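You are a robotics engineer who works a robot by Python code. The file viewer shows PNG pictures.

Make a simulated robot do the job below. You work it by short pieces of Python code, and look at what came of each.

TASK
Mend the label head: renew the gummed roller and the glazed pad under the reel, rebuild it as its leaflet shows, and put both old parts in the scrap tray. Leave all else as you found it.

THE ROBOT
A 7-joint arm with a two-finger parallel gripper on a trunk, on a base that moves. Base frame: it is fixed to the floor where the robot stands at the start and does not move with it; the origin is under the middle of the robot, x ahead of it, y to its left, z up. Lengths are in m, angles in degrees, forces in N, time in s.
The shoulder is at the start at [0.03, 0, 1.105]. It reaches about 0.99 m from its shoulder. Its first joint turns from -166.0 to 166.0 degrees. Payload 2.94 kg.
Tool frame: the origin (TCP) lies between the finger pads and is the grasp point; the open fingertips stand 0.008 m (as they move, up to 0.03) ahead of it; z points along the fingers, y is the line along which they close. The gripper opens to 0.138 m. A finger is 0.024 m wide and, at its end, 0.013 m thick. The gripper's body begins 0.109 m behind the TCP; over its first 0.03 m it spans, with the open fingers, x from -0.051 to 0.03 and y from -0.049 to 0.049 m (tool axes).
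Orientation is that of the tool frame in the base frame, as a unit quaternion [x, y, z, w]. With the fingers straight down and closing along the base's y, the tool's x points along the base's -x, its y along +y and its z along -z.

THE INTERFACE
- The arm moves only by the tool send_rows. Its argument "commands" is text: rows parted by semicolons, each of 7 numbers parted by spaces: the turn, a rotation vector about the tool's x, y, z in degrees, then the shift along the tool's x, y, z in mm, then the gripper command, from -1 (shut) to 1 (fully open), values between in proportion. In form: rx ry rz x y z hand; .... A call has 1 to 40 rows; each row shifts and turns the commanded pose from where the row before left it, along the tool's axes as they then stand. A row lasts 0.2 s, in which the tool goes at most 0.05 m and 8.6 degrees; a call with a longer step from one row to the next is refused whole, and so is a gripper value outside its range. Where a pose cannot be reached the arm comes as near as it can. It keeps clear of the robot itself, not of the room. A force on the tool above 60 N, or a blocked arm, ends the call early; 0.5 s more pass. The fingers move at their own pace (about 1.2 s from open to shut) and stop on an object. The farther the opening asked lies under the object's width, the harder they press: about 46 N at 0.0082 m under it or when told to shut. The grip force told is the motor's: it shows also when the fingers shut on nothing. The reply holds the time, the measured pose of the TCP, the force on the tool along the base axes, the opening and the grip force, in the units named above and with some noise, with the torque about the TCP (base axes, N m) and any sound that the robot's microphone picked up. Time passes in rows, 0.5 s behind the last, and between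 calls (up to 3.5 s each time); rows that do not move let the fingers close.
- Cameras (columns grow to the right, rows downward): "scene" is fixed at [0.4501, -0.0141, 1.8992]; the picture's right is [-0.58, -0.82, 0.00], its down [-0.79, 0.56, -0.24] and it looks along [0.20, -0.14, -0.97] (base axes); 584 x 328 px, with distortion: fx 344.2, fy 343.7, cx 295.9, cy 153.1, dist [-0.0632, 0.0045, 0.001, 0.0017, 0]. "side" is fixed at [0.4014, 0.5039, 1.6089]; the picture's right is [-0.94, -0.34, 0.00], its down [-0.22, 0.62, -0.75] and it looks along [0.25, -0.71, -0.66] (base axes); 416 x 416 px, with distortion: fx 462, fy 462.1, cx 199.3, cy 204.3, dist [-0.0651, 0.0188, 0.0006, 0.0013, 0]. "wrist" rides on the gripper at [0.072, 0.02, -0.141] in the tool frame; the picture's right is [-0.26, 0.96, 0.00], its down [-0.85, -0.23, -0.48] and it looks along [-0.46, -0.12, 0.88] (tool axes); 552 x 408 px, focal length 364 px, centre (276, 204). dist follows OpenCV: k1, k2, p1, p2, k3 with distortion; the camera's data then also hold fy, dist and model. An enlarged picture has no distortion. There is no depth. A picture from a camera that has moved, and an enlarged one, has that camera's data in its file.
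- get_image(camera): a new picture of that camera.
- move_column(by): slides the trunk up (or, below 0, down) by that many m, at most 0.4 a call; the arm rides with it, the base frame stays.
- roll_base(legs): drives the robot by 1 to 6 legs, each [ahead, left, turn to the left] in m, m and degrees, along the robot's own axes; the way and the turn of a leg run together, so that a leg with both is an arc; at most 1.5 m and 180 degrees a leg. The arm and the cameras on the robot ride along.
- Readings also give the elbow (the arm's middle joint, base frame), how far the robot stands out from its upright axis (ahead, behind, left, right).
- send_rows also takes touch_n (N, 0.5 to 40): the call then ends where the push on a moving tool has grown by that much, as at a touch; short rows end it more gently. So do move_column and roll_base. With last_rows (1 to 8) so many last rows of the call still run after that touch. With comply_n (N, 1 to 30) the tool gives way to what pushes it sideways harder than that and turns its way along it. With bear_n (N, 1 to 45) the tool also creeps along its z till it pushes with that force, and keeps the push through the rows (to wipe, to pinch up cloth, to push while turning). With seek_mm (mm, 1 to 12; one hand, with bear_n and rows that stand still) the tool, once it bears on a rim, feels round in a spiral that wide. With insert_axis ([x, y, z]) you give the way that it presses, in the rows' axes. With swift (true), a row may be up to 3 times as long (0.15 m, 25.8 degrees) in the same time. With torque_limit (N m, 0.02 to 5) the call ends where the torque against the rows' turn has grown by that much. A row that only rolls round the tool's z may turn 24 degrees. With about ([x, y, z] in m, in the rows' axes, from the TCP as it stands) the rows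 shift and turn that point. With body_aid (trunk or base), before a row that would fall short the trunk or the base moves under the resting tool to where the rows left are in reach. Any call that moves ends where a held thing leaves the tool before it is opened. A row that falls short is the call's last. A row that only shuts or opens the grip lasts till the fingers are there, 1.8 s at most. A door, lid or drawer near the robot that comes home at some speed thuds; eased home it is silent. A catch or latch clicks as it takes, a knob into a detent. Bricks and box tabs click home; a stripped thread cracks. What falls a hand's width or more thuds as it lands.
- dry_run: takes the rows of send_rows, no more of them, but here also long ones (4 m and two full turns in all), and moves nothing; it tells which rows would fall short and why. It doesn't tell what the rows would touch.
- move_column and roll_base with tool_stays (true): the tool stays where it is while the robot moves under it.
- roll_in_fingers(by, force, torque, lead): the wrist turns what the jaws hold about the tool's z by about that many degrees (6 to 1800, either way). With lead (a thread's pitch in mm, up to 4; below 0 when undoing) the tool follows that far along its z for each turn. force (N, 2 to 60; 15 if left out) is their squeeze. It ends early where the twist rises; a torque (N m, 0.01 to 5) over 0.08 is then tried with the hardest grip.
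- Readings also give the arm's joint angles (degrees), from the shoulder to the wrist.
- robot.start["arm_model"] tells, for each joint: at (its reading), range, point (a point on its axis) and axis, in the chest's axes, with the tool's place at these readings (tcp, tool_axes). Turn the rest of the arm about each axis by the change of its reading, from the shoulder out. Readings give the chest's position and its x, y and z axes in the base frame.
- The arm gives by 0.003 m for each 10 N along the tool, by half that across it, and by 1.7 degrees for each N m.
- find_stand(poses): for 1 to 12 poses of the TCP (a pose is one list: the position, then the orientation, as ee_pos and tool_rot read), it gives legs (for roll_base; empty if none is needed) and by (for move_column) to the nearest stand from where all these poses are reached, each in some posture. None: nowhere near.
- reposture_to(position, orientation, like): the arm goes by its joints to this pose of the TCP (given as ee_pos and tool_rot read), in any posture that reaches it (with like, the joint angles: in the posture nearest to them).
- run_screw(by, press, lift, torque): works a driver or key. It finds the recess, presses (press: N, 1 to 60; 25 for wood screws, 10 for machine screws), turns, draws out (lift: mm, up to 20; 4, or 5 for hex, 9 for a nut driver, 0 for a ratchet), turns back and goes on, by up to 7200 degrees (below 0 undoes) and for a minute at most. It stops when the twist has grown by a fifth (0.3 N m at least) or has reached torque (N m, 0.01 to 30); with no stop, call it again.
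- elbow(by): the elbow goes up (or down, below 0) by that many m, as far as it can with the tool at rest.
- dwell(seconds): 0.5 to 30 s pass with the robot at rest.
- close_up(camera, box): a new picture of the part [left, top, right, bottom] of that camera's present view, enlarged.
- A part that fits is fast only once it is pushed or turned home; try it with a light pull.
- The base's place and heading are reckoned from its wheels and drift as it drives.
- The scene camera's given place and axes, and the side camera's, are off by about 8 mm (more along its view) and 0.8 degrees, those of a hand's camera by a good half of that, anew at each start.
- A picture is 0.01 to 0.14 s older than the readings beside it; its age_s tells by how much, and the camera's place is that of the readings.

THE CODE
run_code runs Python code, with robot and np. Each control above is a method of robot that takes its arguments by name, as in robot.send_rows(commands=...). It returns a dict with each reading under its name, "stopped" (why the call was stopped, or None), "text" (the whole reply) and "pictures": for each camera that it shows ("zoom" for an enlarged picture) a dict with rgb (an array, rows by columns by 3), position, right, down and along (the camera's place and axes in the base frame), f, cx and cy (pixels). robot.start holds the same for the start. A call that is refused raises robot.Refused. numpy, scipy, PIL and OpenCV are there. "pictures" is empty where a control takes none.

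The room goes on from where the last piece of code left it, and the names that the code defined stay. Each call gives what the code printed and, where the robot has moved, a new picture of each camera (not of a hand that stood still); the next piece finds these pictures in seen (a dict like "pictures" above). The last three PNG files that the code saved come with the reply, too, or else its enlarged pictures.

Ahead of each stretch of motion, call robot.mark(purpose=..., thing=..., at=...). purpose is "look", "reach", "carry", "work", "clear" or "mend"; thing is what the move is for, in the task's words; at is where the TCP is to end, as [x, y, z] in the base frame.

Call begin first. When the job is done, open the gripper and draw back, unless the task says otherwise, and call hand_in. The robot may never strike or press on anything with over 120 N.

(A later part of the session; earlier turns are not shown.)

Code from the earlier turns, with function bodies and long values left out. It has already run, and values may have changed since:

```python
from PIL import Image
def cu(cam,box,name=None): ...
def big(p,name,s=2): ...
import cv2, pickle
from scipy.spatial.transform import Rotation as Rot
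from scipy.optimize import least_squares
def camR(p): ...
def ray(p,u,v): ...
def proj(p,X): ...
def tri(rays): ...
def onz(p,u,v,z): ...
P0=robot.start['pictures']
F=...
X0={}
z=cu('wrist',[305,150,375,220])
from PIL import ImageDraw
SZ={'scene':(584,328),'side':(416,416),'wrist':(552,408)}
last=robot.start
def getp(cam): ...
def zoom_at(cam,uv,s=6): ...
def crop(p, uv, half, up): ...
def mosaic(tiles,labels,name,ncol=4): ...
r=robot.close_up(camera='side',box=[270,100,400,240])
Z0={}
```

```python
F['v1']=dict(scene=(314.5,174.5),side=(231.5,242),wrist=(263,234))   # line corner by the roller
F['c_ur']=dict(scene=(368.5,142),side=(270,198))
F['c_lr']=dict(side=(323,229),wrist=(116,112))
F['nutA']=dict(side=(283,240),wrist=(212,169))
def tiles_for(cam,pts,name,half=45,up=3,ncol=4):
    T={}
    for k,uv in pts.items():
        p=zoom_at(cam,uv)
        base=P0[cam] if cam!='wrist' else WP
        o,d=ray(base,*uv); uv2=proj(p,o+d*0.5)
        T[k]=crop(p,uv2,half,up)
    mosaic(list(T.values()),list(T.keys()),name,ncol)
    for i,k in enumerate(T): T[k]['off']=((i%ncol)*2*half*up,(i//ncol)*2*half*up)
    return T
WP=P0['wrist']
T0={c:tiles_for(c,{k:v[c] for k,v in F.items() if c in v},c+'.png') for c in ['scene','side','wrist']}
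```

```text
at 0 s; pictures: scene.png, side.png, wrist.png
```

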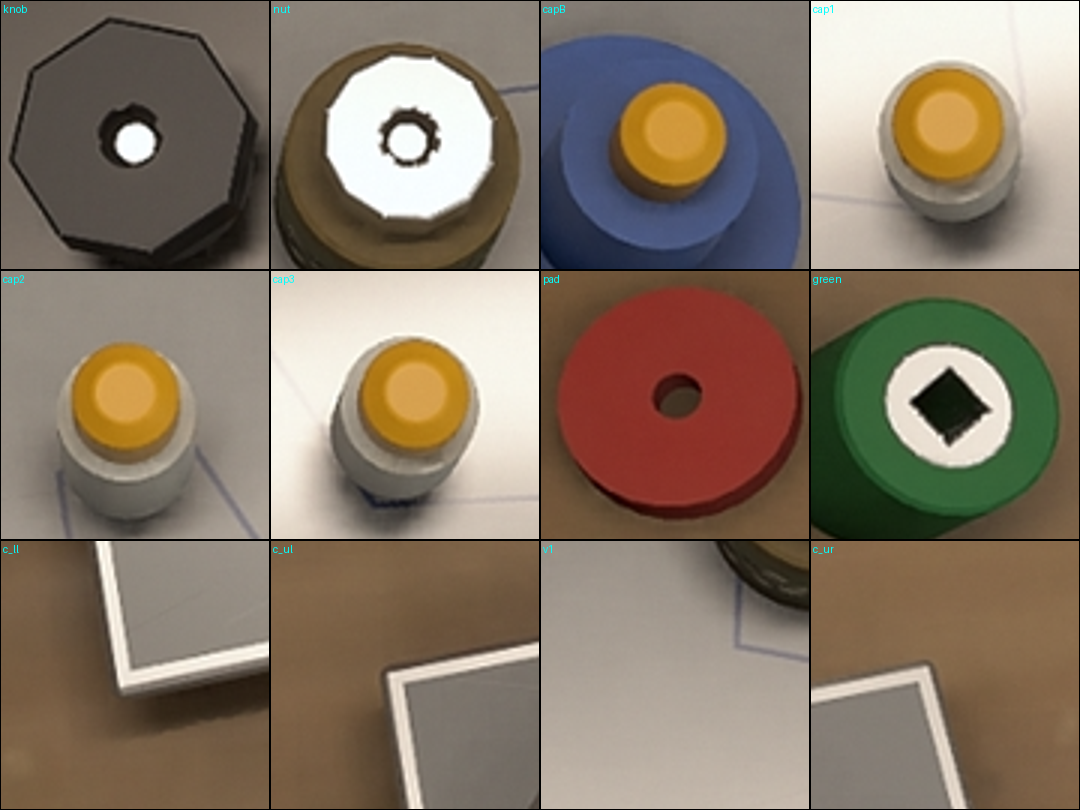

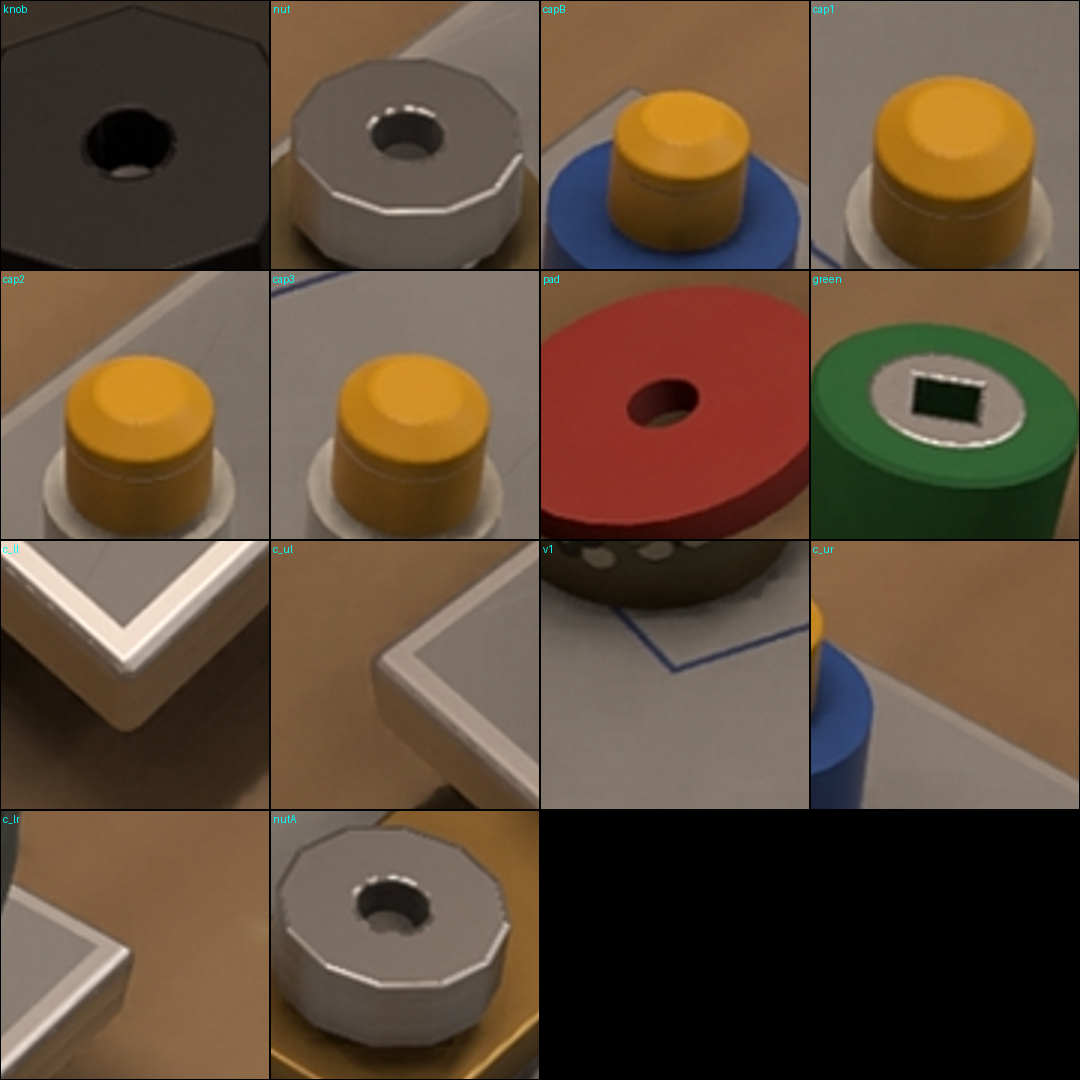

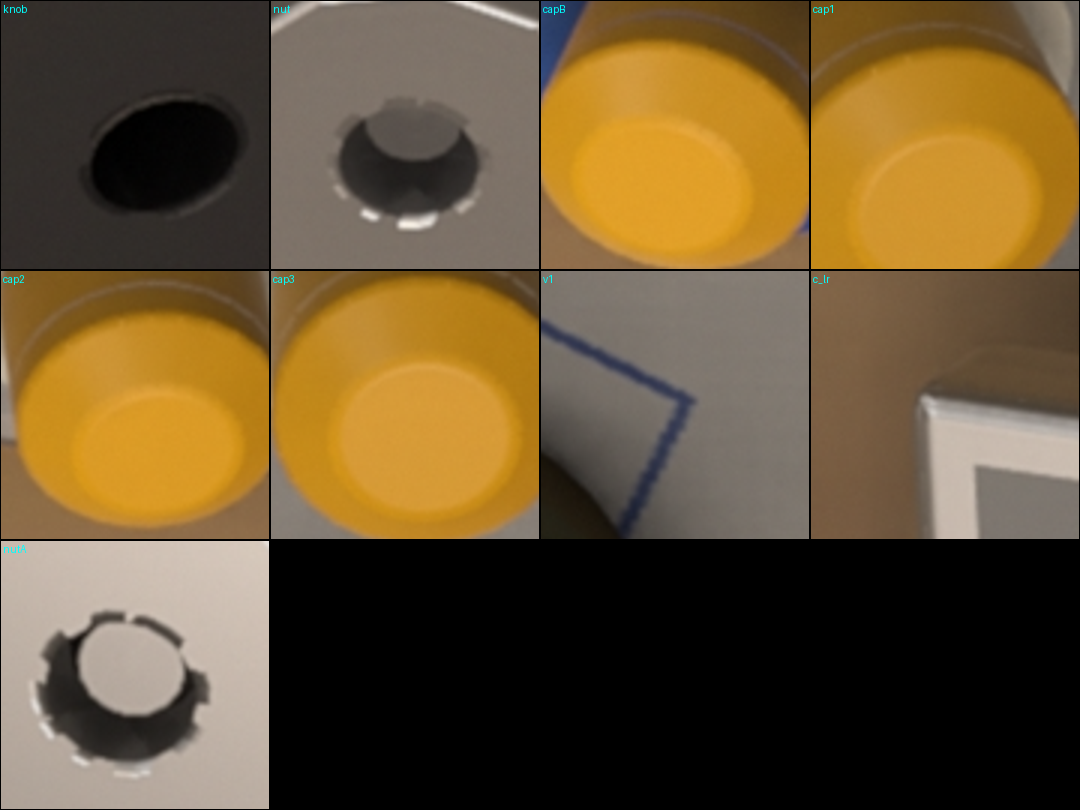

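```python
OBS=[]
def add(T,d,view,sig=1.0):
    for k,uv in d.items():
        t=T[k]; u,v=uv[0]-t['off'][0],uv[1]-t['off'][1]
        OBS.append(dict(cam=t['cam'],k=k,xy=np.array([(u-t['cx'])/t['f'],(v-t['cy'])/t['f']]),R=camR(t),o=np.array(t['position']),view=view,sig=sig*0.0004))
add(T0['scene'],dict(knob=(130,136),nut=(410,136),capB=(675,130),cap1=(947,121),cap2=(125,392),cap3=(415,392),pad=(677,396),green=(949,405),c_ll=(133,671),c_ul=(404,684),v1=(737,646),c_ur=(918,682)),'scene')
add(T0['side'],dict(knob=(129,142),nut=(407,134),capB=(682,121),cap1=(954,118),cap2=(139,391),cap3=(413,390),pad=(662,403),green=(947,400),c_ll=(124,626),c_ul=(413,654),v1=(675,669),c_lr=(98,946),nutA=(393,907)),'side')
add(T0['wrist'],dict(knob=(164,155),nut=(409,161),capB=(661,188),cap1=(945,203),cap2=(157,452),cap3=(425,438),v1=(690,401),c_lr=(974,464),nutA=(122,692)),'w0')
CAL={c:np.zeros(6) for c in SZ}; PT={}; VW={}
PRI=[] # (name, axis, value, sigma)
def BA(verbose=True):
    global PT
    from collections import Counter
    cnt=Counter(o['k'] for o in OBS)
    for n,a,v,s in PRI: cnt[n]+=1
    keys=[k for k in cnt if cnt[k]>=2 and any(o['k']==k for o in OBS)]
    obs=[o for o in OBS if o['k'] in keys]
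    views=sorted({o['view'] for o in obs if o['cam']=='wrist'})
    for k in keys:
        if k not in PT:
            rs=[]
            for o in obs:
                if o['k']==k:
                    d=o['R']@np.r_[o['xy'],1]; rs.append((o['o'],d/np.linalg.norm(d)))
            PT[k]=tri(rs)[0] if len(rs)>1 else rs[0][0]+rs[0][1]*(0.9-rs[0][0][2])/rs[0][1][2]
    cams=list(SZ)
    x0=np.r_[np.concatenate([CAL[c] for c in cams]),np.concatenate([PT[k] for k in keys]),np.zeros(6*len(views))]
    def un(x):
        C={c:x[6*i:6*i+6] for i,c in enumerate(cams)}; n=18
        P={k:x[n+3*i:n+3*i+3] for i,k in enumerate(keys)}; n+=3*len(keys)
        V={v:x[n+6*i:n+6*i+6] for i,v in enumerate(views)}
        return C,P,V
    def res(x):
        C,P,V=un(x); r=[]
        M={}
        for o in obs:
            if o['view'] not in M:
                c=C[o['cam']]+(V[o['view']] if o['cam']=='wrist' else 0)
                M[o['view']]=(o['R']@Rot.from_rotvec(c[3:]).as_matrix(),o['o']+o['R']@c[:3])
            R,t=M[o['view']]; y=(P[o['k']]-t)@R
            r+=list((y[:2]/y[2]-o['xy'])/o['sig'])
        for c in cams:
            s=0.55 if c=='wrist' else 1
            r+=list(C[c][:3]/(np.array([.005,.005,.009])*s))+list(C[c][3:]/(np.radians(.5)*s))
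        for v in views: r+=list(V[v][:3]/0.0002)+list(V[v][3:]/np.radians(0.06))
        for grp in (['cap1','cap2','cap3'],['c_ll','c_ul','c_lr','c_ur','v1']):
            g=[k for k in grp if k in P]
            for k in g[1:]: r.append((P[k][2]-P[g[0]][2])/0.0003)
        for n,a,v,s in PRI:
            if n in P: r.append((P[n][a]-v)/s)
        return np.array(r)
    s=least_squares(res,x0,x_scale=0.001)
    C,P,V=un(s.x); CAL.update(C); PT.update(P); VW.update(V)
    cov=np.linalg.inv(s.jac.T@s.jac); sd=np.sqrt(np.diag(cov))
    if verbose:
        print('cost',s.cost,len(s.fun)-len(x0))
        for i,c in enumerate(cams): print(c,C[c][:3]*1000,np.degrees(C[c][3:]),'sd',sd[6*i:6*i+3]*1000)
        for i,k in enumerate(keys): print(k,P[k],sd[18+3*i:21+3*i]*1000)
        for i,o in enumerate(obs):
            e=s.fun[2*i:2*i+2]
            if np.abs(e).max()>2: print('  out',o['view'],o['k'],e)
def fix(p,cam=None,view=None):
    cam=cam or p['cam']; q=dict(p); R=camR(p); c=CAL[cam]+(VW[view] if view in VW else 0)
    R2=R@Rot.from_rotvec(c[3:]).as_matrix(); q['position']=np.array(p['position'])+R@c[:3]
    q['right'],q['down'],q['along']=R2.T; return q
BA()
```

```text
cost 3.1241876226507297 32
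scene [ 1.1808 -0.7371  2.3301] [ 0.2351 -0.1829  0.2482] sd [3.4155 3.7773 5.9381]
side [-0.2117  3.4493 -0.2782] [0.0082 0.0084 0.1886] sd [3.3875 3.5909 6.203 ]
wrist [-0.1889  0.6366 -2.2928] [-0.039   0.1793  0.004 ] sd [2.5149 2.428  4.074 ]
knob [0.6391 0.0053 0.9467] [4.0989 2.8927 5.6564]
nut [ 0.5844 -0.205   0.9301] [3.9357 3.3887 5.8801]
capB [ 0.5425 -0.2879  0.9396] [3.7892 3.9254 5.8613]
cap1 [ 0.5357 -0.0534  0.9398] [3.4738 2.7802 5.6629]
cap2 [ 0.6158 -0.122   0.9398] [4.0277 3.0199 5.6897]
cap3 [ 0.5151 -0.1378  0.9399] [3.4214 2.9776 5.6651]
pad [ 1.005  -0.0803  0.8575] [7.7961 3.7136 6.9983]
green [ 0.3761 -0.4832  0.8861] [3.6605 5.8429 6.7802]
c_ll [0.57   0.1143 0.882 ] [3.7289 3.1138 6.331 ]
c_ul [0.7376 0.0404 0.8819] [5.0435 3.1379 6.3344]
v1 [ 0.5724 -0.1788  0.882 ] [3.9261 3.3259 6.3284]
c_lr [ 0.394  -0.2837  0.882 ] [3.2704 4.0032 6.3412]
nutA [ 0.4684 -0.2053  0.904 ] [3.3541 3.3547 6.0748]
at 0 s; pictures: none, as the robot has not moved
```

```python
ZT=0.854
def planview(p,z,name,x=(0.0,1.3),y=(-0.8,0.5),res=0.00125):
    xs=np.arange(x[1],x[0],-res); ys=np.arange(y[1],y[0],-res)
    G=np.stack(np.meshgrid(xs,ys,indexing='ij'),-1).reshape(-1,2)
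    uv=proj(p,np.c_[G,np.full(len(G),z)]).reshape(len(xs),len(ys),2).astype(np.float32)
    im=Image.fromarray(cv2.remap(p['rgb'],uv[...,0],uv[...,1],cv2.INTER_CUBIC)); d=ImageDraw.Draw(im)
    for a in np.arange(np.ceil(x[0]*10)/10,x[1],0.1):
        v=(x[1]-a)/res; d.line((0,v,im.width,v),fill=(0,160,160)); d.text((2,v),'%.1f'%a)
    for a in np.arange(np.ceil(y[0]*10)/10,y[1],0.1):
        u=(y[1]-a)/res; d.line((u,0,u,im.height),fill=(0,160,160)); d.text((u+2,2),'%.1f'%a)
    im.save(name)
planview(fix(P0['scene'],'scene'),ZT,'plan.png')
big(cu('scene',[260,190,480,328]),'b.png',2)
def Rd(yaw=0,tilt=0):
    # fingers down; yaw about base z; tilt>0 points the fingers outward (along -tool x)
    return Rot.from_euler('z',yaw,degrees=True)*Rot.from_euler('y',180-tilt,degrees=True)
def pose(p,yaw=0,tilt=0): return list(map(float,p))+list(map(float,Rd(yaw,tilt).as_quat()))
for ps in ([pose([1.005,-0.08,0.885])],[pose([0.88,0.0,0.92])],[pose([1.005,-0.08,0.885]),pose([0.376,-0.483,0.9]),pose([0.639,0.005,0.91]),pose([0.584,-0.205,0.95])],[pose([1.005,-0.08,0.885],0,20)],[pose([0.86,0.0,0.90],0,30)]):
    r=robot.find_stand(poses=ps); print(r['text'])
```

```text
legs: [[0.375, 0.15, 0.0], [0.0, 0.0, -15.0]]
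by: 0.0
legs: [[0.3, 0.075, 0.0]]
by: 0.0
legs: [[0.375, 0.15, 0.0], [0.0, 0.0, -15.0]]
by: 0.0
legs: [[0.375, 0.15, 0.0]]
by: -0.1
legs: [[0.15, 0.0, 0.0]]
by: 0.0
at 0 s; pictures: scene, wrist, side, plan.png, b.png
```

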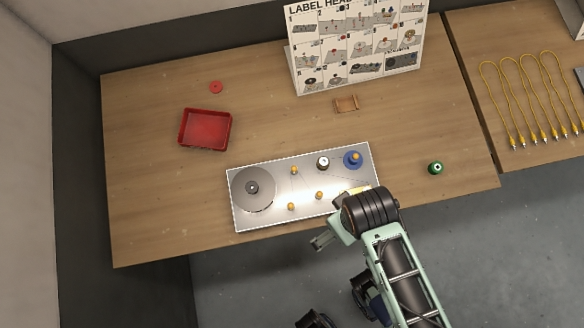

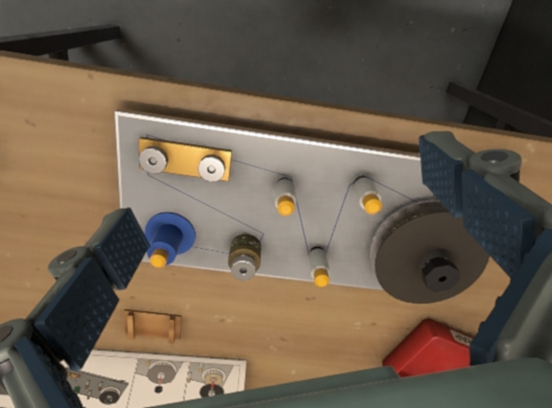

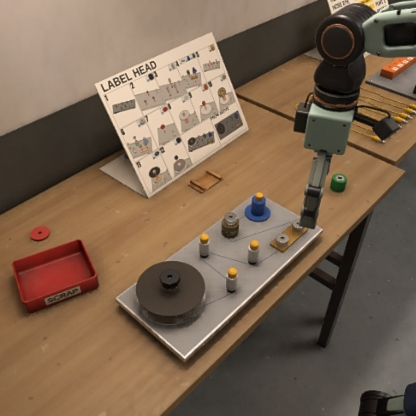

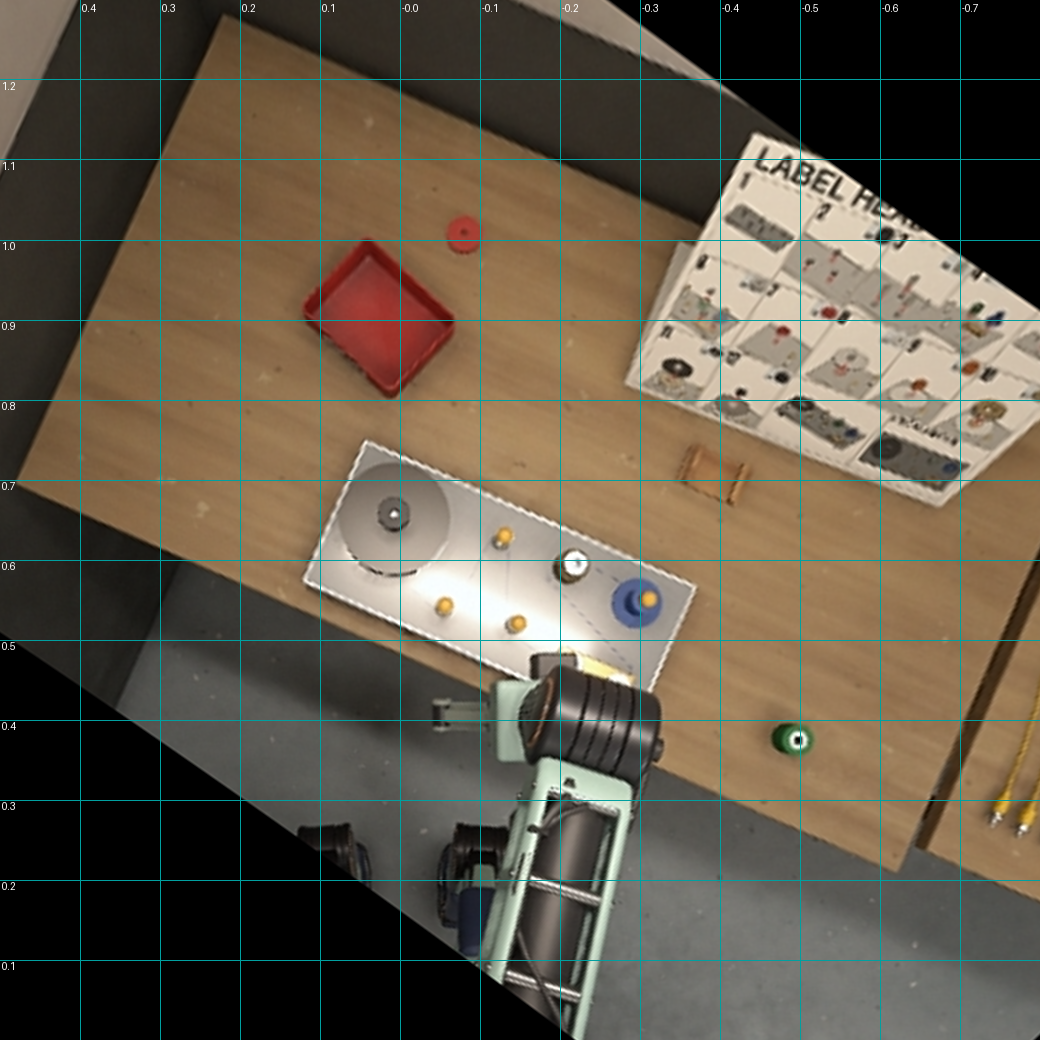

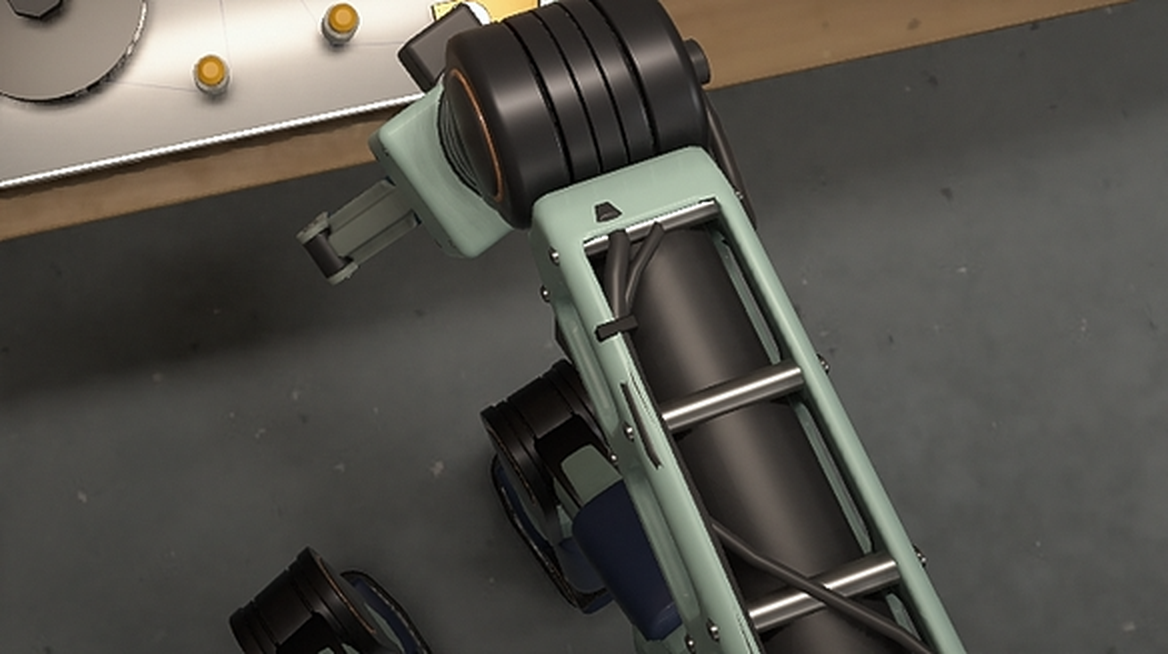

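```python
nv=np.array([0.915,-0.4035]); sv=np.array([0.4035,0.915])
def ns(p): return np.array([p[:2]@nv,p[:2]@sv])
W=fix(P0['wrist'],'wrist'); S=fix(P0['side'],'side'); C=fix(P0['scene'],'scene')
for nm,p,uv in [('wl',W,(118,35)),('wr',W,(452,88)),('side',S,(324,346)),('scene leg',C,(188,300))]:
    X=onz(p,*uv,0); print(nm,X,ns(X))
big(cu('side',[266,230,416,416]),'a.png',2)
for ps in ([pose([0.88,0.0,0.92])],[pose([0.8,0.0,0.92])],[pose([0.75,0.0,0.92])],[pose([0.7,0.0,0.92])],[pose([0.9,0.3,0.92])],[pose([0.8,-0.3,0.92])],[pose([1.1,0.1,0.92])],[pose([1.15,0.1,0.92])],[pose([1.2,0.1,0.92])]):
    r=robot.find_stand(poses=ps); print(ps[0][:3],r['text'].replace('\n',' '))
```

```text
wl [ 0.289  -0.5963  0.    ] [ 0.505 -0.429]
wr [0.7264 0.4071 0.    ] [0.5004 0.6656]
side [ 0.274  -0.5863  0.    ] [ 0.4873 -0.4259]
scene leg [0.5266 0.6333 0.    ] [0.2263 0.7919]
[0.88, 0.0, 0.92] legs: [[0.3, 0.075, 0.0]] by: 0.0
[0.8, 0.0, 0.92] legs: [[0.225, 0.0, 0.0]] by: 0.0
[0.75, 0.0, 0.92] legs: [[0.15, 0.0, 0.0]] by: 0.1
[0.7, 0.0, 0.92] legs: [[0.15, 0.0, 0.0]] by: 0.0
[0.9, 0.3, 0.92] legs: [[0.375, 0.225, 0.0]] by: 0.0
[0.8, -0.3, 0.92] legs: [[0.225, -0.15, 0.0]] by: 0.0
[1.1, 0.1, 0.92] legs: None by: None
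[1.15, 0.1, 0.92] legs: None by: None
[1.2, 0.1, 0.92] legs: None by: None
at 0 s; pictures: scene, wrist, side, a.png
```

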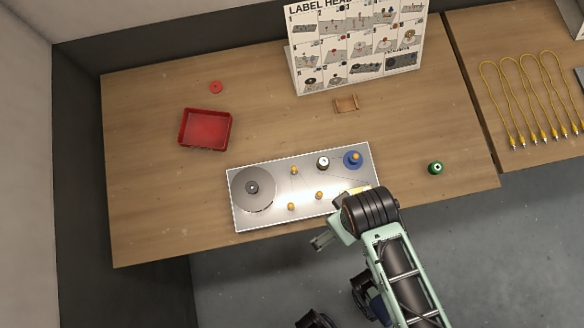

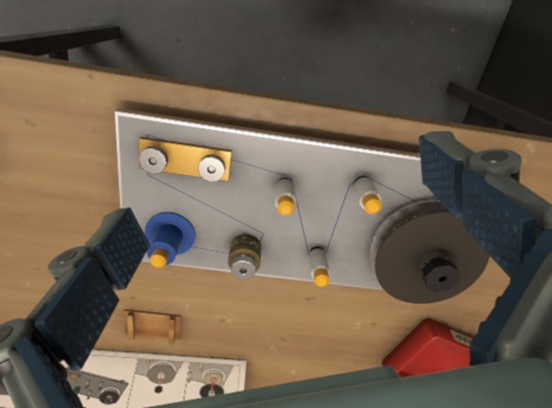

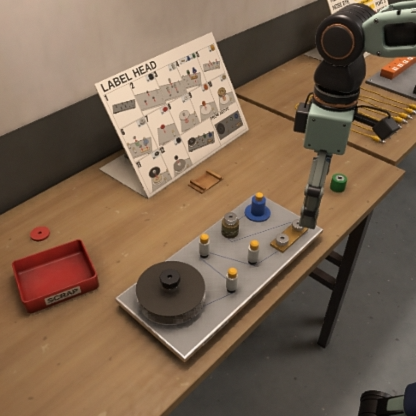

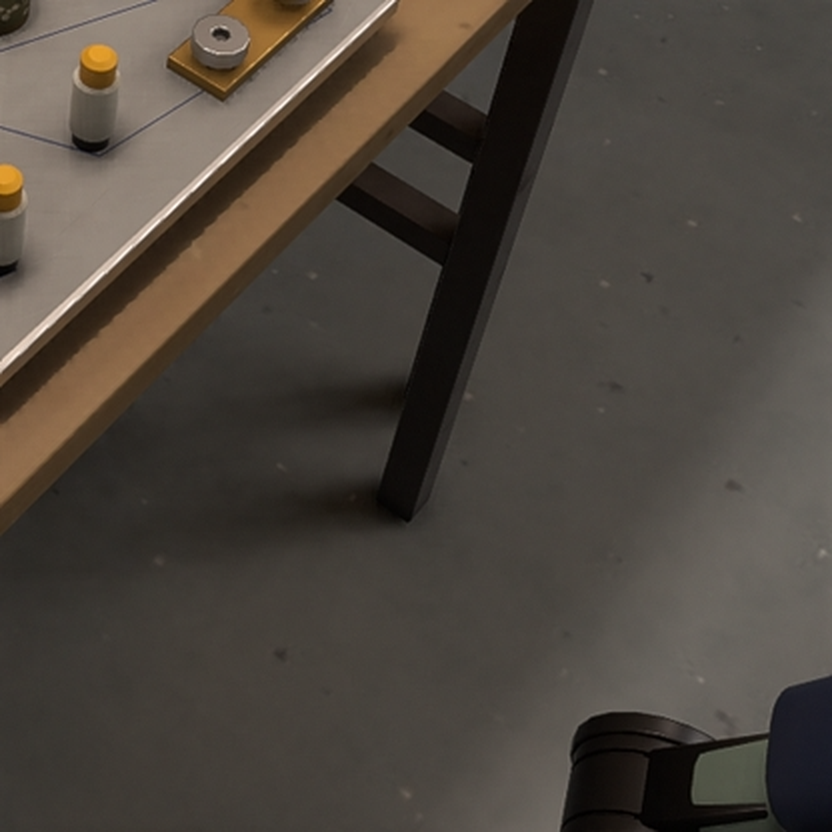

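```python
LOG=[]
def upd(r,show=True):
    global last
    last=r; LOG.append({k:v for k,v in r.items() if k!='pictures'})
    if show:
        R=Rot.from_quat(r['tool_rot']); M=R.as_matrix()
        yaw=np.degrees(np.arctan2(-M[0,1],M[1,1]))
        print('t',r['t'],'p',np.array(r['ee_pos']),'yaw %.1f'%yaw,'z-axis',M[:,2],'w',r['width'],'gf',r['grasp_force'],'F',r['wrist_force'],'T',r['wrist_torque'],'stop',r['stopped'])
        print('   q',r['joint angles'],'chest',r['chest position'],{k:v for k,v in r.items() if k not in robot.start})
    return r
robot.mark(purpose='reach',thing='label head',at=[0.76,-0.012,1.11])
r=upd(robot.roll_base(legs=[[0.345,0.11,0]])); print(r['text'])
```

```text
t 2.4 p [ 0.7607 -0.0102  1.111 ] yaw 0.1 z-axis [-0.002 -0.    -1.   ] w 0.1382 gf 0.1 F [0.1, 0.1, 0.4] T [-0.01, 0.03, -0.05] stop None
   q [16.5, 4.3, -1.0, 104.1, 0.1, 71.6, -17.5] chest [0.3445, 0.1107, 1.1047] {}
t: 2.4
ee_pos: [0.7607, -0.0102, 1.111]
tool_rot: [-0.001, 1.0, 0.0, -0.001]
wrist_force: [0.1, 0.1, 0.4]
wrist_torque: [-0.01, 0.03, -0.05]
width: 0.1382
grasp_force: 0.1
joint angles: [16.5, 4.3, -1.0, 104.1, 0.1, 71.6, -17.5]
elbow: [0.4345, 0.0957, 1.4629]
trunk travel left (down, up): [-0.325, 0.129]
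robot x, y, heading: [0.3445, 0.1117, 0.3]
stands out: [0.466, 0.283, 0.283, 0.283]
chest position: [0.3445, 0.1107, 1.1047]
chest axes: [[1.0, 0.0008, 0.0002], [-0.0008, 1.0, 0.0001], [-0.0002, -0.0001, 1.0]]
at 2 s; pictures: scene, wrist, side
```

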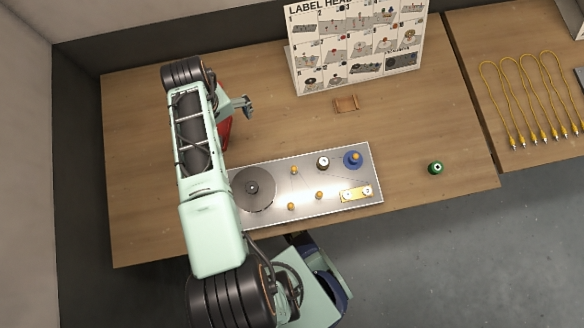

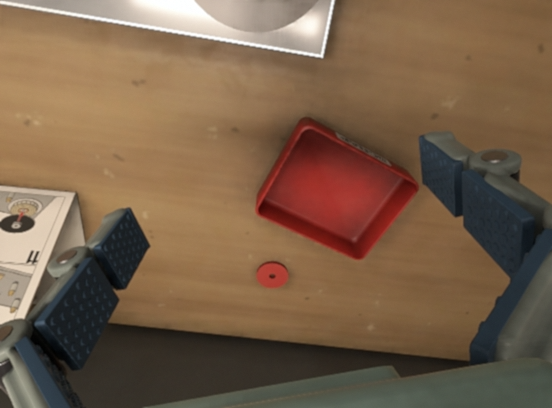

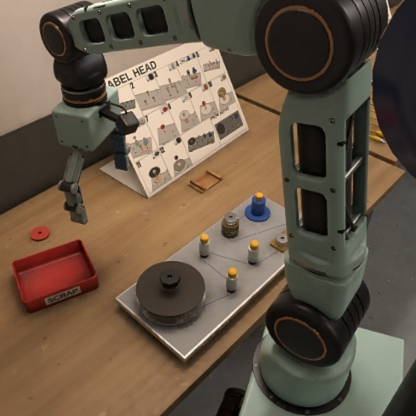

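```python
big(cu('scene',[200,200,400,328]),'a.png',2)
big(cu('side',[200,250,416,416]),'b.png',2)
WP=seen['wrist']
T1=tiles_for('wrist',dict(pad=(272,276),c_ul=(324,55)),'c.png',half=110,up=2,ncol=2)
```

```text
at 2 s; pictures: a.png, b.png, c.png
```

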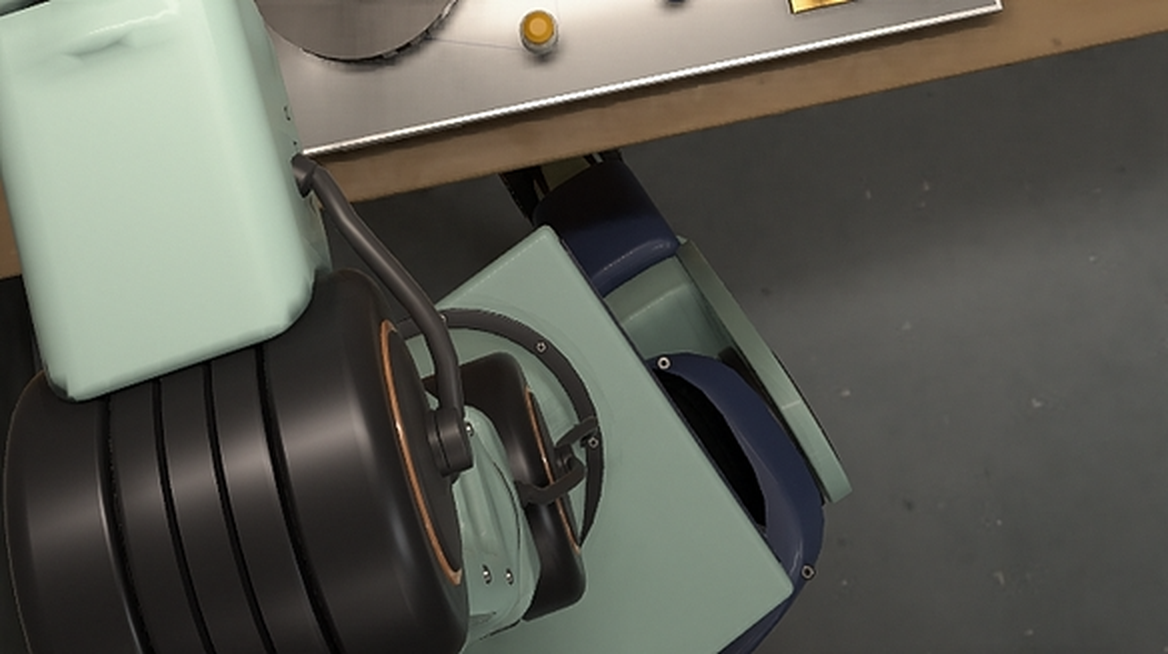

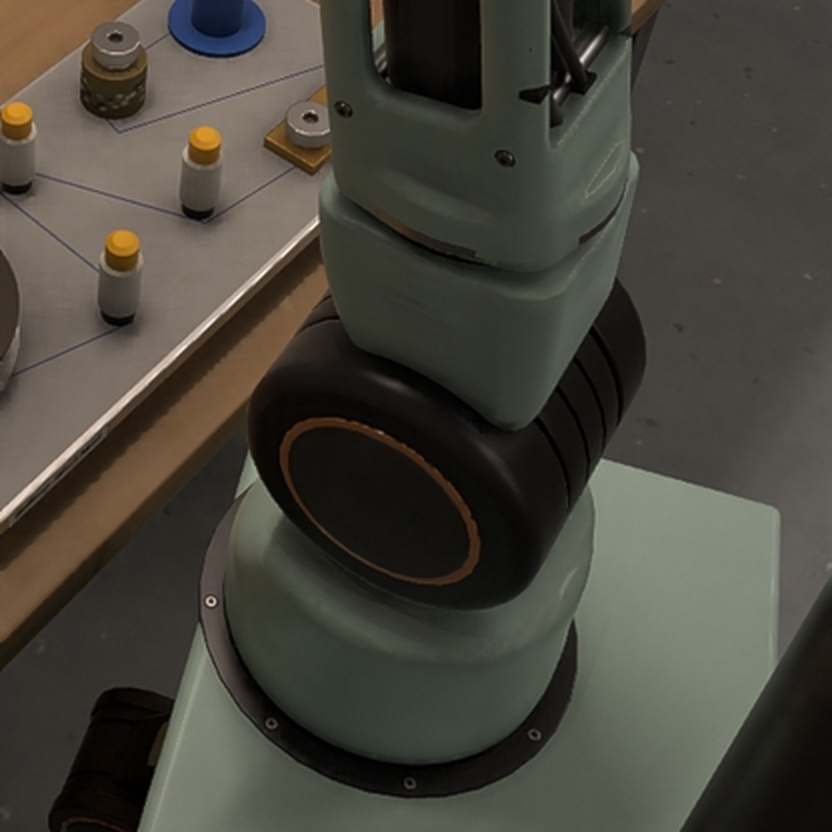

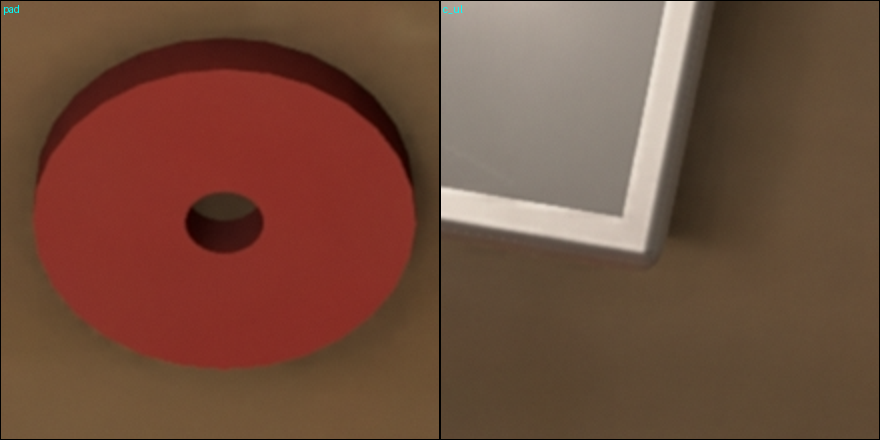

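```python
add(T1,dict(pad=(224,222),c_ul=(622,216)),'w1')
from scipy.spatial.transform import Slerp
def gw(w): return float(np.clip(w/0.0691-1,-1,1))
CMD=dict(p=np.array(last['ee_pos']),R=Rot.from_quat(last['tool_rot']),g=1.0)
def sync(): CMD['p']=np.array(last['ee_pos']); CMD['R']=Rot.from_quat(last['tool_rot'])
def to_rows(poses):
    p,R=CMD['p'],CMD['R']; out=[]
    for q,S,g in poses:
        rv=np.degrees((R.inv()*S).as_rotvec()); d=R.inv().apply(q-p)*1000
        out.append('%.3f %.3f %.3f %.3f %.3f %.3f %.4f'%(*rv,*d,g)); p,R=q,S
    return '; '.join(out)
def path(wps,R=None,g=None,v=0.042,acc=0.014,rad=0.04,rspan=(0,1),gspan=(0,1),wmax=8.0,vend=None):
    # rounded polyline with ease-in/out; v, acc in m per row
    P=[CMD['p']]+[np.array(w,float) for w in wps]; pts=[P[0]]
    for i in range(1,len(P)-1):
        a,b,c=P[i-1],P[i],P[i+1]; la,lc=np.linalg.norm(b-a),np.linalg.norm(c-b)
        ra=min(rad,la*(1 if i==1 else .5)); rc=min(rad,lc*(1 if i==len(P)-2 else .5))
        A=b+(a-b)/max(la,1e-9)*ra; Cc=b+(c-b)/max(lc,1e-9)*rc
        for t in np.linspace(0,1,15): pts.append((1-t)**2*A+2*t*(1-t)*b+t*t*Cc)
    pts.append(P[-1]); pts=np.array(pts); s=np.r_[0,np.cumsum(np.linalg.norm(np.diff(pts,axis=0),axis=1))]; L=s[-1]
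    R0=CMD['R']; R=R0 if R is None else R; g0=CMD['g']; g=g0 if g is None else g
    rv=(R0.inv()*R).as_rotvec(); ang=np.degrees(np.linalg.norm(rv))
    if ang>1 and L>1e-4: v=min(v,wmax*L*(rspan[1]-rspan[0])/ang)
    if L<1e-4:
        n=max(1,int(np.ceil(ang/wmax))); us=np.arange(1,n+1)/n
    else:
        n=1
        while True:
            k=np.arange(n); st=np.minimum(v,np.minimum(acc*(k+.7),(acc if vend is None else vend)*(n-k-.3)))
            if st.sum()>=L: break
            n+=1
        us=np.cumsum(st)/st.sum()
    out=[]
    for u in us:
        q=np.array([np.interp(u*L,s,pts[:,j]) for j in range(3)])
        a=np.clip((u-rspan[0])/(rspan[1]-rspan[0]),0,1); b=np.clip((u-gspan[0])/(gspan[1]-gspan[0]),0,1)
        out.append((q,R0*Rot.from_rotvec(rv*a),g0+(g-g0)*b))
    return out
def run(poses,dry=False,**kw):
    txt=to_rows(poses)
    if dry: r=robot.dry_run(commands=txt); print(r['text']); return r
    r=robot.send_rows(commands=txt,**kw); upd(r)
    CMD['p'],CMD['R'],CMD['g']=poses[-1]
    print('   rows',len(poses),'err mm',(np.array(r['ee_pos'])-CMD['p'])*1000,'deg',np.degrees((Rot.from_quat(r['tool_rot'])*CMD['R'].inv()).as_rotvec()))
    if r['stopped'] or any(k in kw for k in ('bear_n','comply_n')): sync()
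    return r
def hold(n=1,g=None): return [(CMD['p'],CMD['R'],CMD['g'] if g is None else g)]*n
tgt=[0.5844,-0.205,1.0]
pl=path([[0.60,-0.19,1.06],tgt],R=Rd(-56),g=gw(0.045),gspan=(0,0.8),rspan=(0,0.9))
run(pl,dry=True)
robot.mark(purpose='reach',thing="roller's nut",at=tgt)
r=run(pl)
```

```text
every row is in reach
t 5.1 p [ 0.5836 -0.2033  0.9999] yaw -55.9 z-axis [ 0.0018 -0.0009 -1.    ] w 0.0449 gf 0.1 F [1.5, -0.7, 0.9] T [0.04, -0.02, -0.01] stop None
   q [36.6, 7.7, -21.4, 120.4, 3.6, 52.4, -4.0] chest [0.3457, 0.1118, 1.1063] {"joints allow a turn about the tool's z of": [180.0, -170.0]}
   rows 11 err mm [-0.8  1.7 -0.1] deg [-0.0538 -0.1012  0.0505]
at 5 s; pictures: scene, wrist, side
```

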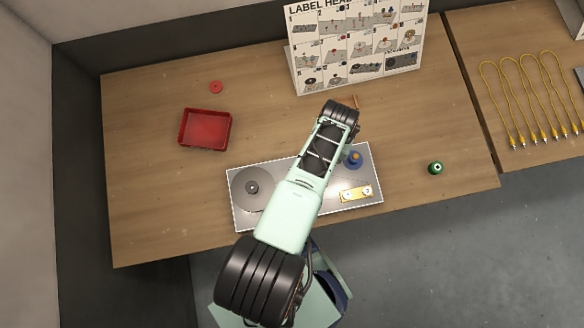

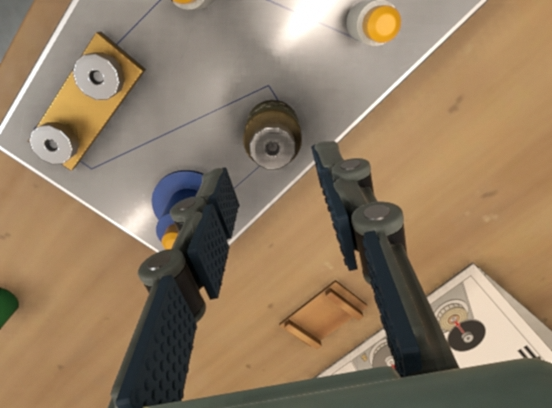

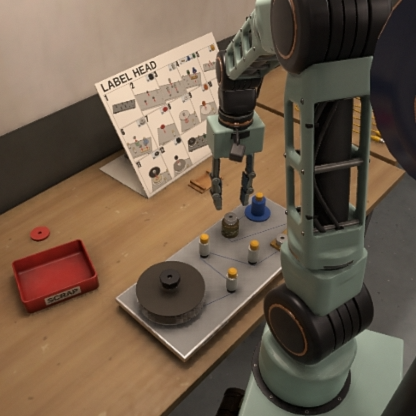

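```python
WP=seen['wrist']
for i in range(3):
    r=robot.get_image(camera='wrist'); print(r['text'][:200], r['pictures']['wrist']['position'])
T2=tiles_for('wrist',dict(nut=(273,148),cap2=(383,23),nutA=(97,76),nutB=(52,145),v1=(269,86),v2=(91,168),c_lr=(3,146),c_ur=(160,252)),'a.png',half=70,up=2,ncol=4)
ZW=cu('wrist',[180,80,390,240]); big(ZW,'b.png',2)
ZS=cu('side',[195,165,275,245]); big(ZS,'c.png',2)
```

```text
taken [ 0.5593 -0.1327  1.1413]
taken [ 0.5593 -0.1327  1.1413]
taken [ 0.5593 -0.1327  1.1413]
at 5 s; pictures: a.png, b.png, c.png
```

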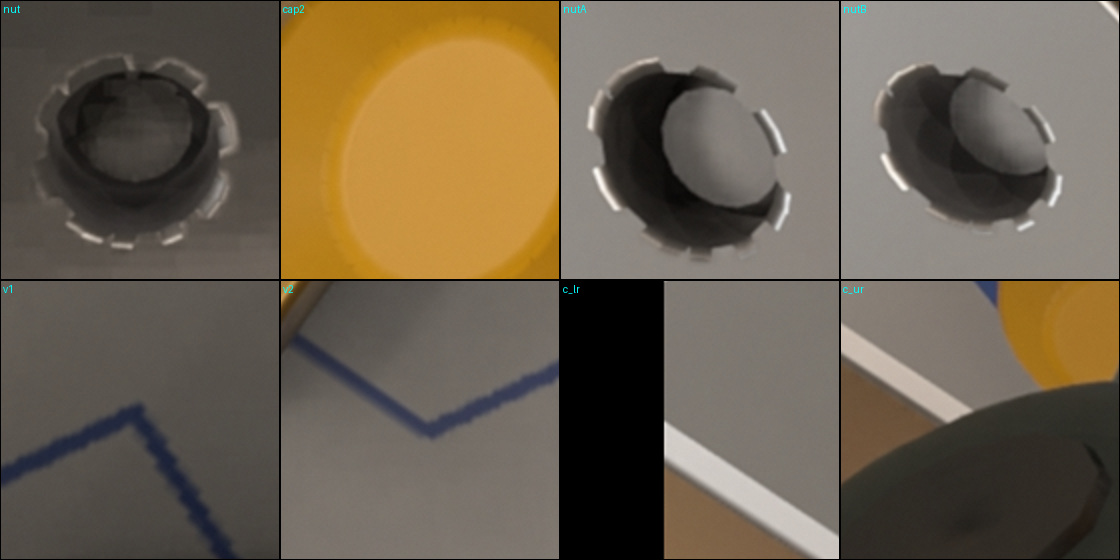

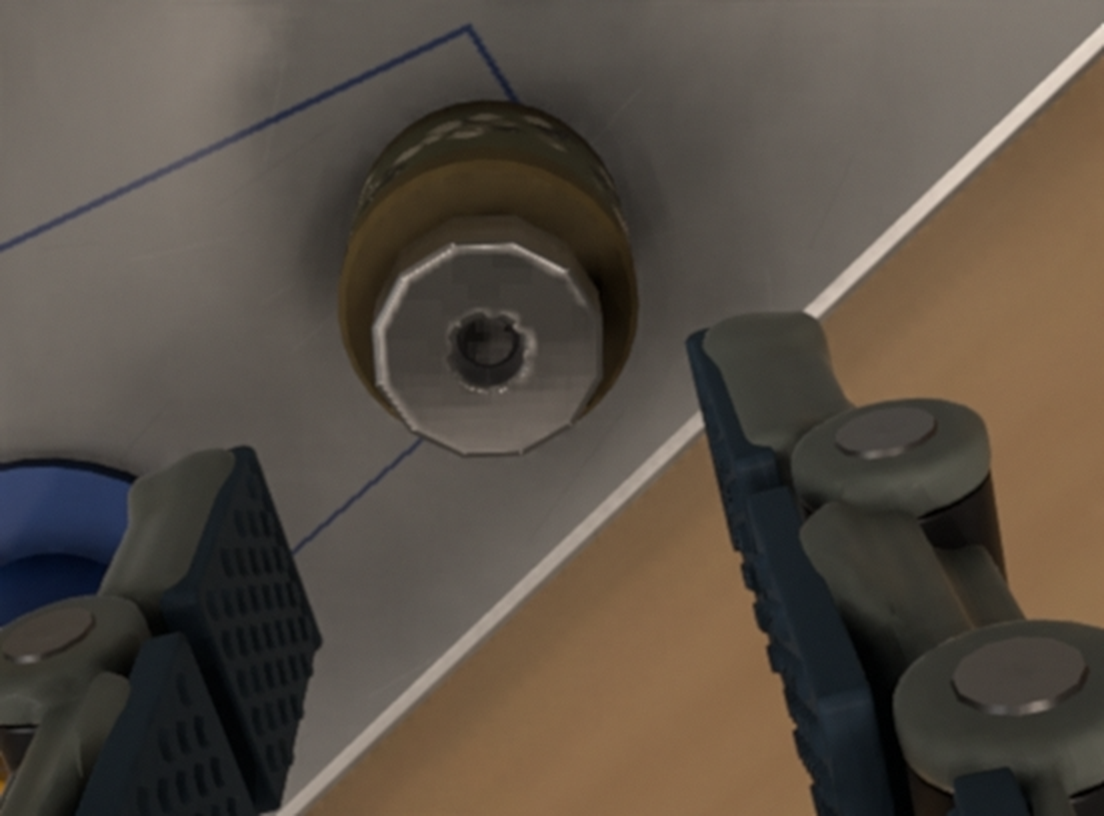

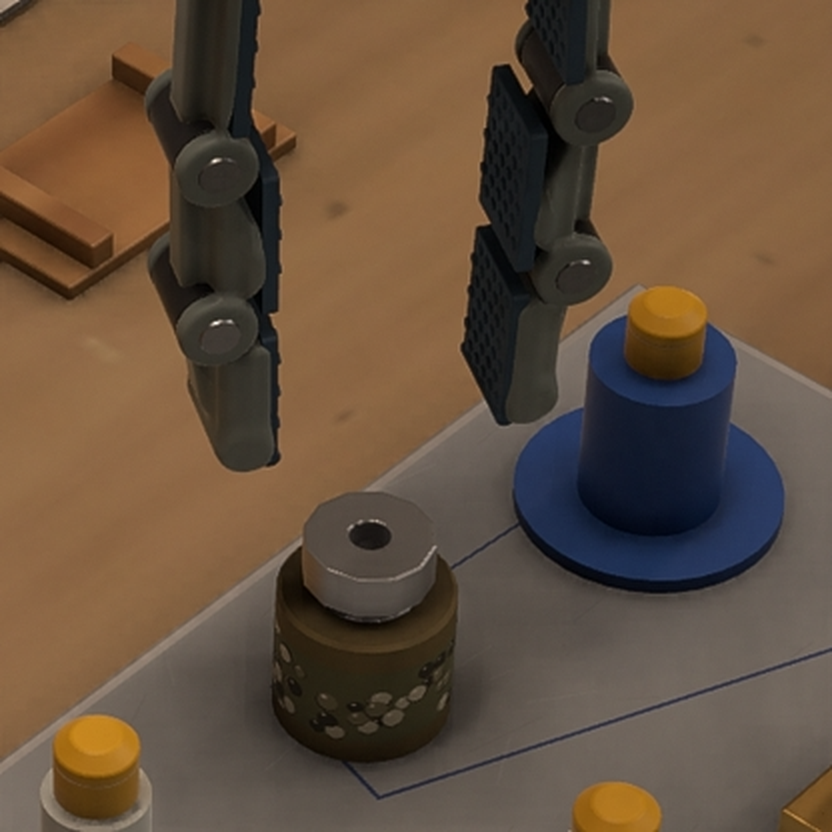

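```python
add(T2,dict(nut=(135,152),cap2=(458,159),nutA=(689,160),nutB=(967,146),v1=(135,411),v2=(431,432)),'w2')
def addz(p,cam,d,view,s=2,sig=1.0,tool=False):
    for k,uv in d.items():
        u,v=(uv[0]+.5)/s-.5,(uv[1]+.5)/s-.5
        o=dict(cam=cam,k=k,xy=np.array([(u-p['cx'])/p['f'],(v-p['cy'])/p['f']]),R=camR(p),o=np.array(p['position']),view=view,sig=sig*0.0004)
        if tool:
            o['k']='T'+k[:-2]; o['sg']=np.array([1 if k[-2]=='+' else -1,1 if k[-1]=='+' else -1,1]); o['ee']=np.array(last['ee_pos']); o['Rt']=Rot.from_quat(last['tool_rot']).as_matrix()
        OBS.append(o)
addz(ZW,'wrist',{'pd45++':(885,432),'pm45++':(1019,675),'pd45+-':(48,633)},'w2',tool=True,sig=2)
addz(ZS,'side',{'pd45++':(219,333),'pm45++':(217,174),'pd45+-':(574,273),'pm45+-':(595,113)},'side',tool=True,sig=1.5)
addz(ZW,'wrist',{'tip45+-':(249,447),'tip45--':(322,642),'tip45++':(687,337)},'w2',tool=True,sig=4)
addz(ZS,'side',{'tip45+-':(501,424),'tip45--':(461,349)},'side',tool=True,sig=3)
PT['Tpd45']=np.array([.013,.035,0.]);PT['Tpm45']=np.array([.013,.037,-.04]);PT['Ttip45']=np.array([.012,.0225,.03])
GG=np.zeros(3)
PRE=('w0','scene','side')
def GT(G):
    R=Rot.from_euler('z',G[2]).as_matrix(); c=np.array([.5,0,0]); return R,c-R@c+np.r_[G[:2],0]
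def BA(verbose=True,show=None):
    global GG
    from collections import Counter
    cnt=Counter(o['k'] for o in OBS)
    for n,a,v,s in PRI: cnt[n]+=1
    keys=[k for k in cnt if (cnt[k]>=2 or k in('c_ur','v2','nutB')) and any(o['k']==k for o in OBS)]
    obs=[o for o in OBS if o['k'] in keys]
    views=sorted({o['view'] for o in obs if o['cam']=='wrist'})
    for k in keys:
        if k not in PT:
            o=[o for o in obs if o['k']==k][0]; d=o['R']@np.r_[o['xy'],1]; PT[k]=o['o']+d*(0.9-o['o'][2])/d[2]
    cams=list(SZ)
    x0=np.r_[np.concatenate([CAL[c] for c in cams]),np.concatenate([PT[k] for k in keys]),np.concatenate([VW.get(v,np.zeros(6)) for v in views]),GG]
    def un(x):
        C={c:x[6*i:6*i+6] for i,c in enumerate(cams)}; n=18
        P={k:x[n+3*i:n+3*i+3] for i,k in enumerate(keys)}; n+=3*len(keys)
        V={v:x[n+6*i:n+6*i+6] for i,v in enumerate(views)}
        return C,P,V,x[-3:]
    def res(x):
        C,P,V,G=un(x); r=[]; M={}; Rg,tg=GT(G)
        for o in obs:
            key=(o['view'],'sg' in o)
            if key not in M:
                c=C[o['cam']]+(V[o['view']] if o['cam']=='wrist' and 'sg' not in o else 0)
                R,t=o['R']@Rot.from_rotvec(c[3:]).as_matrix(),o['o']+o['R']@c[:3]
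                if o['view'] in PRE: R,t=Rg@R,Rg@t+tg
                M[key]=R,t
            R,t=M[key]; X=P[o['k']]
            if 'sg' in o: X=o['ee']+o['Rt']@(X*o['sg'])
            y=(X-t)@R
            r+=list((y[:2]/y[2]-o['xy'])/o['sig'])
        for c in cams:
            s=0.55 if c=='wrist' else 1
            r+=list(C[c][:3]/(np.array([.005,.005,.009])*s))+list(C[c][3:]/(np.radians(.5)*s))
        for v in views: r+=list(V[v][:3]/0.0003)+list(V[v][3:]/np.radians(0.08))
        r+=list(G/np.array([.008,.008,.015]))
        for grp in (['cap1','cap2','cap3'],['c_ll','c_ul','c_lr','c_ur','v1','v2'],['nutA','nutB']):
            g=[k for k in grp if k in P]
            for k in g[1:]: r.append((P[k][2]-P[g[0]][2])/0.0003)
        for n,a,v,s in PRI:
            if n in P: r.append((P[n][a]-v)/s)
        return np.array(r)
    s=least_squares(res,x0,x_scale=0.001)
    C,P,V,GG=un(s.x); CAL.update(C); PT.update(P); VW.update(V)
    cov=np.linalg.pinv(s.jac.T@s.jac); sd=np.sqrt(np.diag(cov))
    if verbose:
        print('cost',s.cost,len(s.fun)-len(x0),'G',GG)
        for i,c in enumerate(cams): print(c,C[c][:3]*1000,np.degrees(C[c][3:]),'sd',sd[6*i:6*i+3]*1000)
        for i,k in enumerate(keys):
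            if show is None or k in show: print(k,P[k],sd[18+3*i:21+3*i]*1000)
        for i,o in enumerate(obs):
            e=s.fun[2*i:2*i+2]
            if np.abs(e).max()>2: print('  out',o['view'],o['k'],e)
def fix(p,cam=None,view=None):
    cam=cam or p['cam']; q=dict(p); R=camR(p); c=CAL[cam]+(VW[view] if view in VW else 0)
    R2=R@Rot.from_rotvec(c[3:]).as_matrix(); t=np.array(p['position'])+R@c[:3]
    if cam!='wrist' or view=='w0':
        Rg,tg=GT(GG); R2=Rg@R2; t=Rg@t+tg
    q['position']=t; q['right'],q['down'],q['along']=R2.T; return q
PRI.append(('Ttip45',1,0.0225,0.0007))
BA()
```

```text
cost 10.57538785464329 60 G [ 0.0037  0.0019 -0.0002]
scene [2.3237 1.9471 4.5861] [ 0.0923 -0.1179  0.1619] sd [2.8971 3.2475 3.817 ]
side [5.4691 3.7651 3.4673] [0.1969 0.0314 0.1277] sd [2.2273 3.1575 3.1241]
wrist [ 0.3291 -1.0905 -7.8202] [-0.0416  0.1771 -0.1614] sd [0.4993 1.617  2.9136]
knob [0.6353 0.0077 0.9549] [0.6844 0.7776 3.4149]
nut [ 0.5814 -0.2001  0.939 ] [0.4386 0.7949 3.4631]
capB [ 0.5402 -0.2819  0.9486] [0.5417 1.062  3.547 ]
cap1 [ 0.5333 -0.0505  0.9482] [0.5109 0.6746 3.4101]
cap2 [ 0.6125 -0.118   0.9482] [0.5056 0.6827 3.4166]
cap3 [ 0.5131 -0.1339  0.9483] [0.4727 0.7044 3.4166]
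pad [ 0.9955 -0.0764  0.8681] [2.0745 1.1709 4.0048]
green [ 0.376  -0.4748  0.8964] [0.922  2.2422 4.0629]
c_ll [0.5668 0.1153 0.8915] [0.764  0.9191 3.5019]
c_ul [0.7323 0.0423 0.8914] [0.9127 0.801  3.5091]
v1 [ 0.5696 -0.1743  0.8915] [0.4492 0.7956 3.5047]
c_ur [ 0.5589 -0.3508  0.8915] [0.7408 1.3597 3.5147]
c_lr [ 0.3938 -0.2782  0.8915] [0.6419 1.0824 3.5098]
nutA [ 0.467  -0.2006  0.9133] [0.4777 0.8158 3.4861]
nutB [ 0.4429 -0.255   0.9133] [0.5984 1.0176 3.499 ]
v2 [ 0.4623 -0.2762  0.8915] [0.6076 1.156  3.5147]
Tpd45 [ 0.013   0.0361 -0.0083] [0.5753 0.2289 3.3416]
Tpm45 [ 0.0121  0.0373 -0.047 ] [0.8661 0.2624 3.4001]
Ttip45 [0.0118 0.0228 0.0277] [0.2194 0.2391 3.3853]
at 5 s; pictures: none, as the robot has not moved
```

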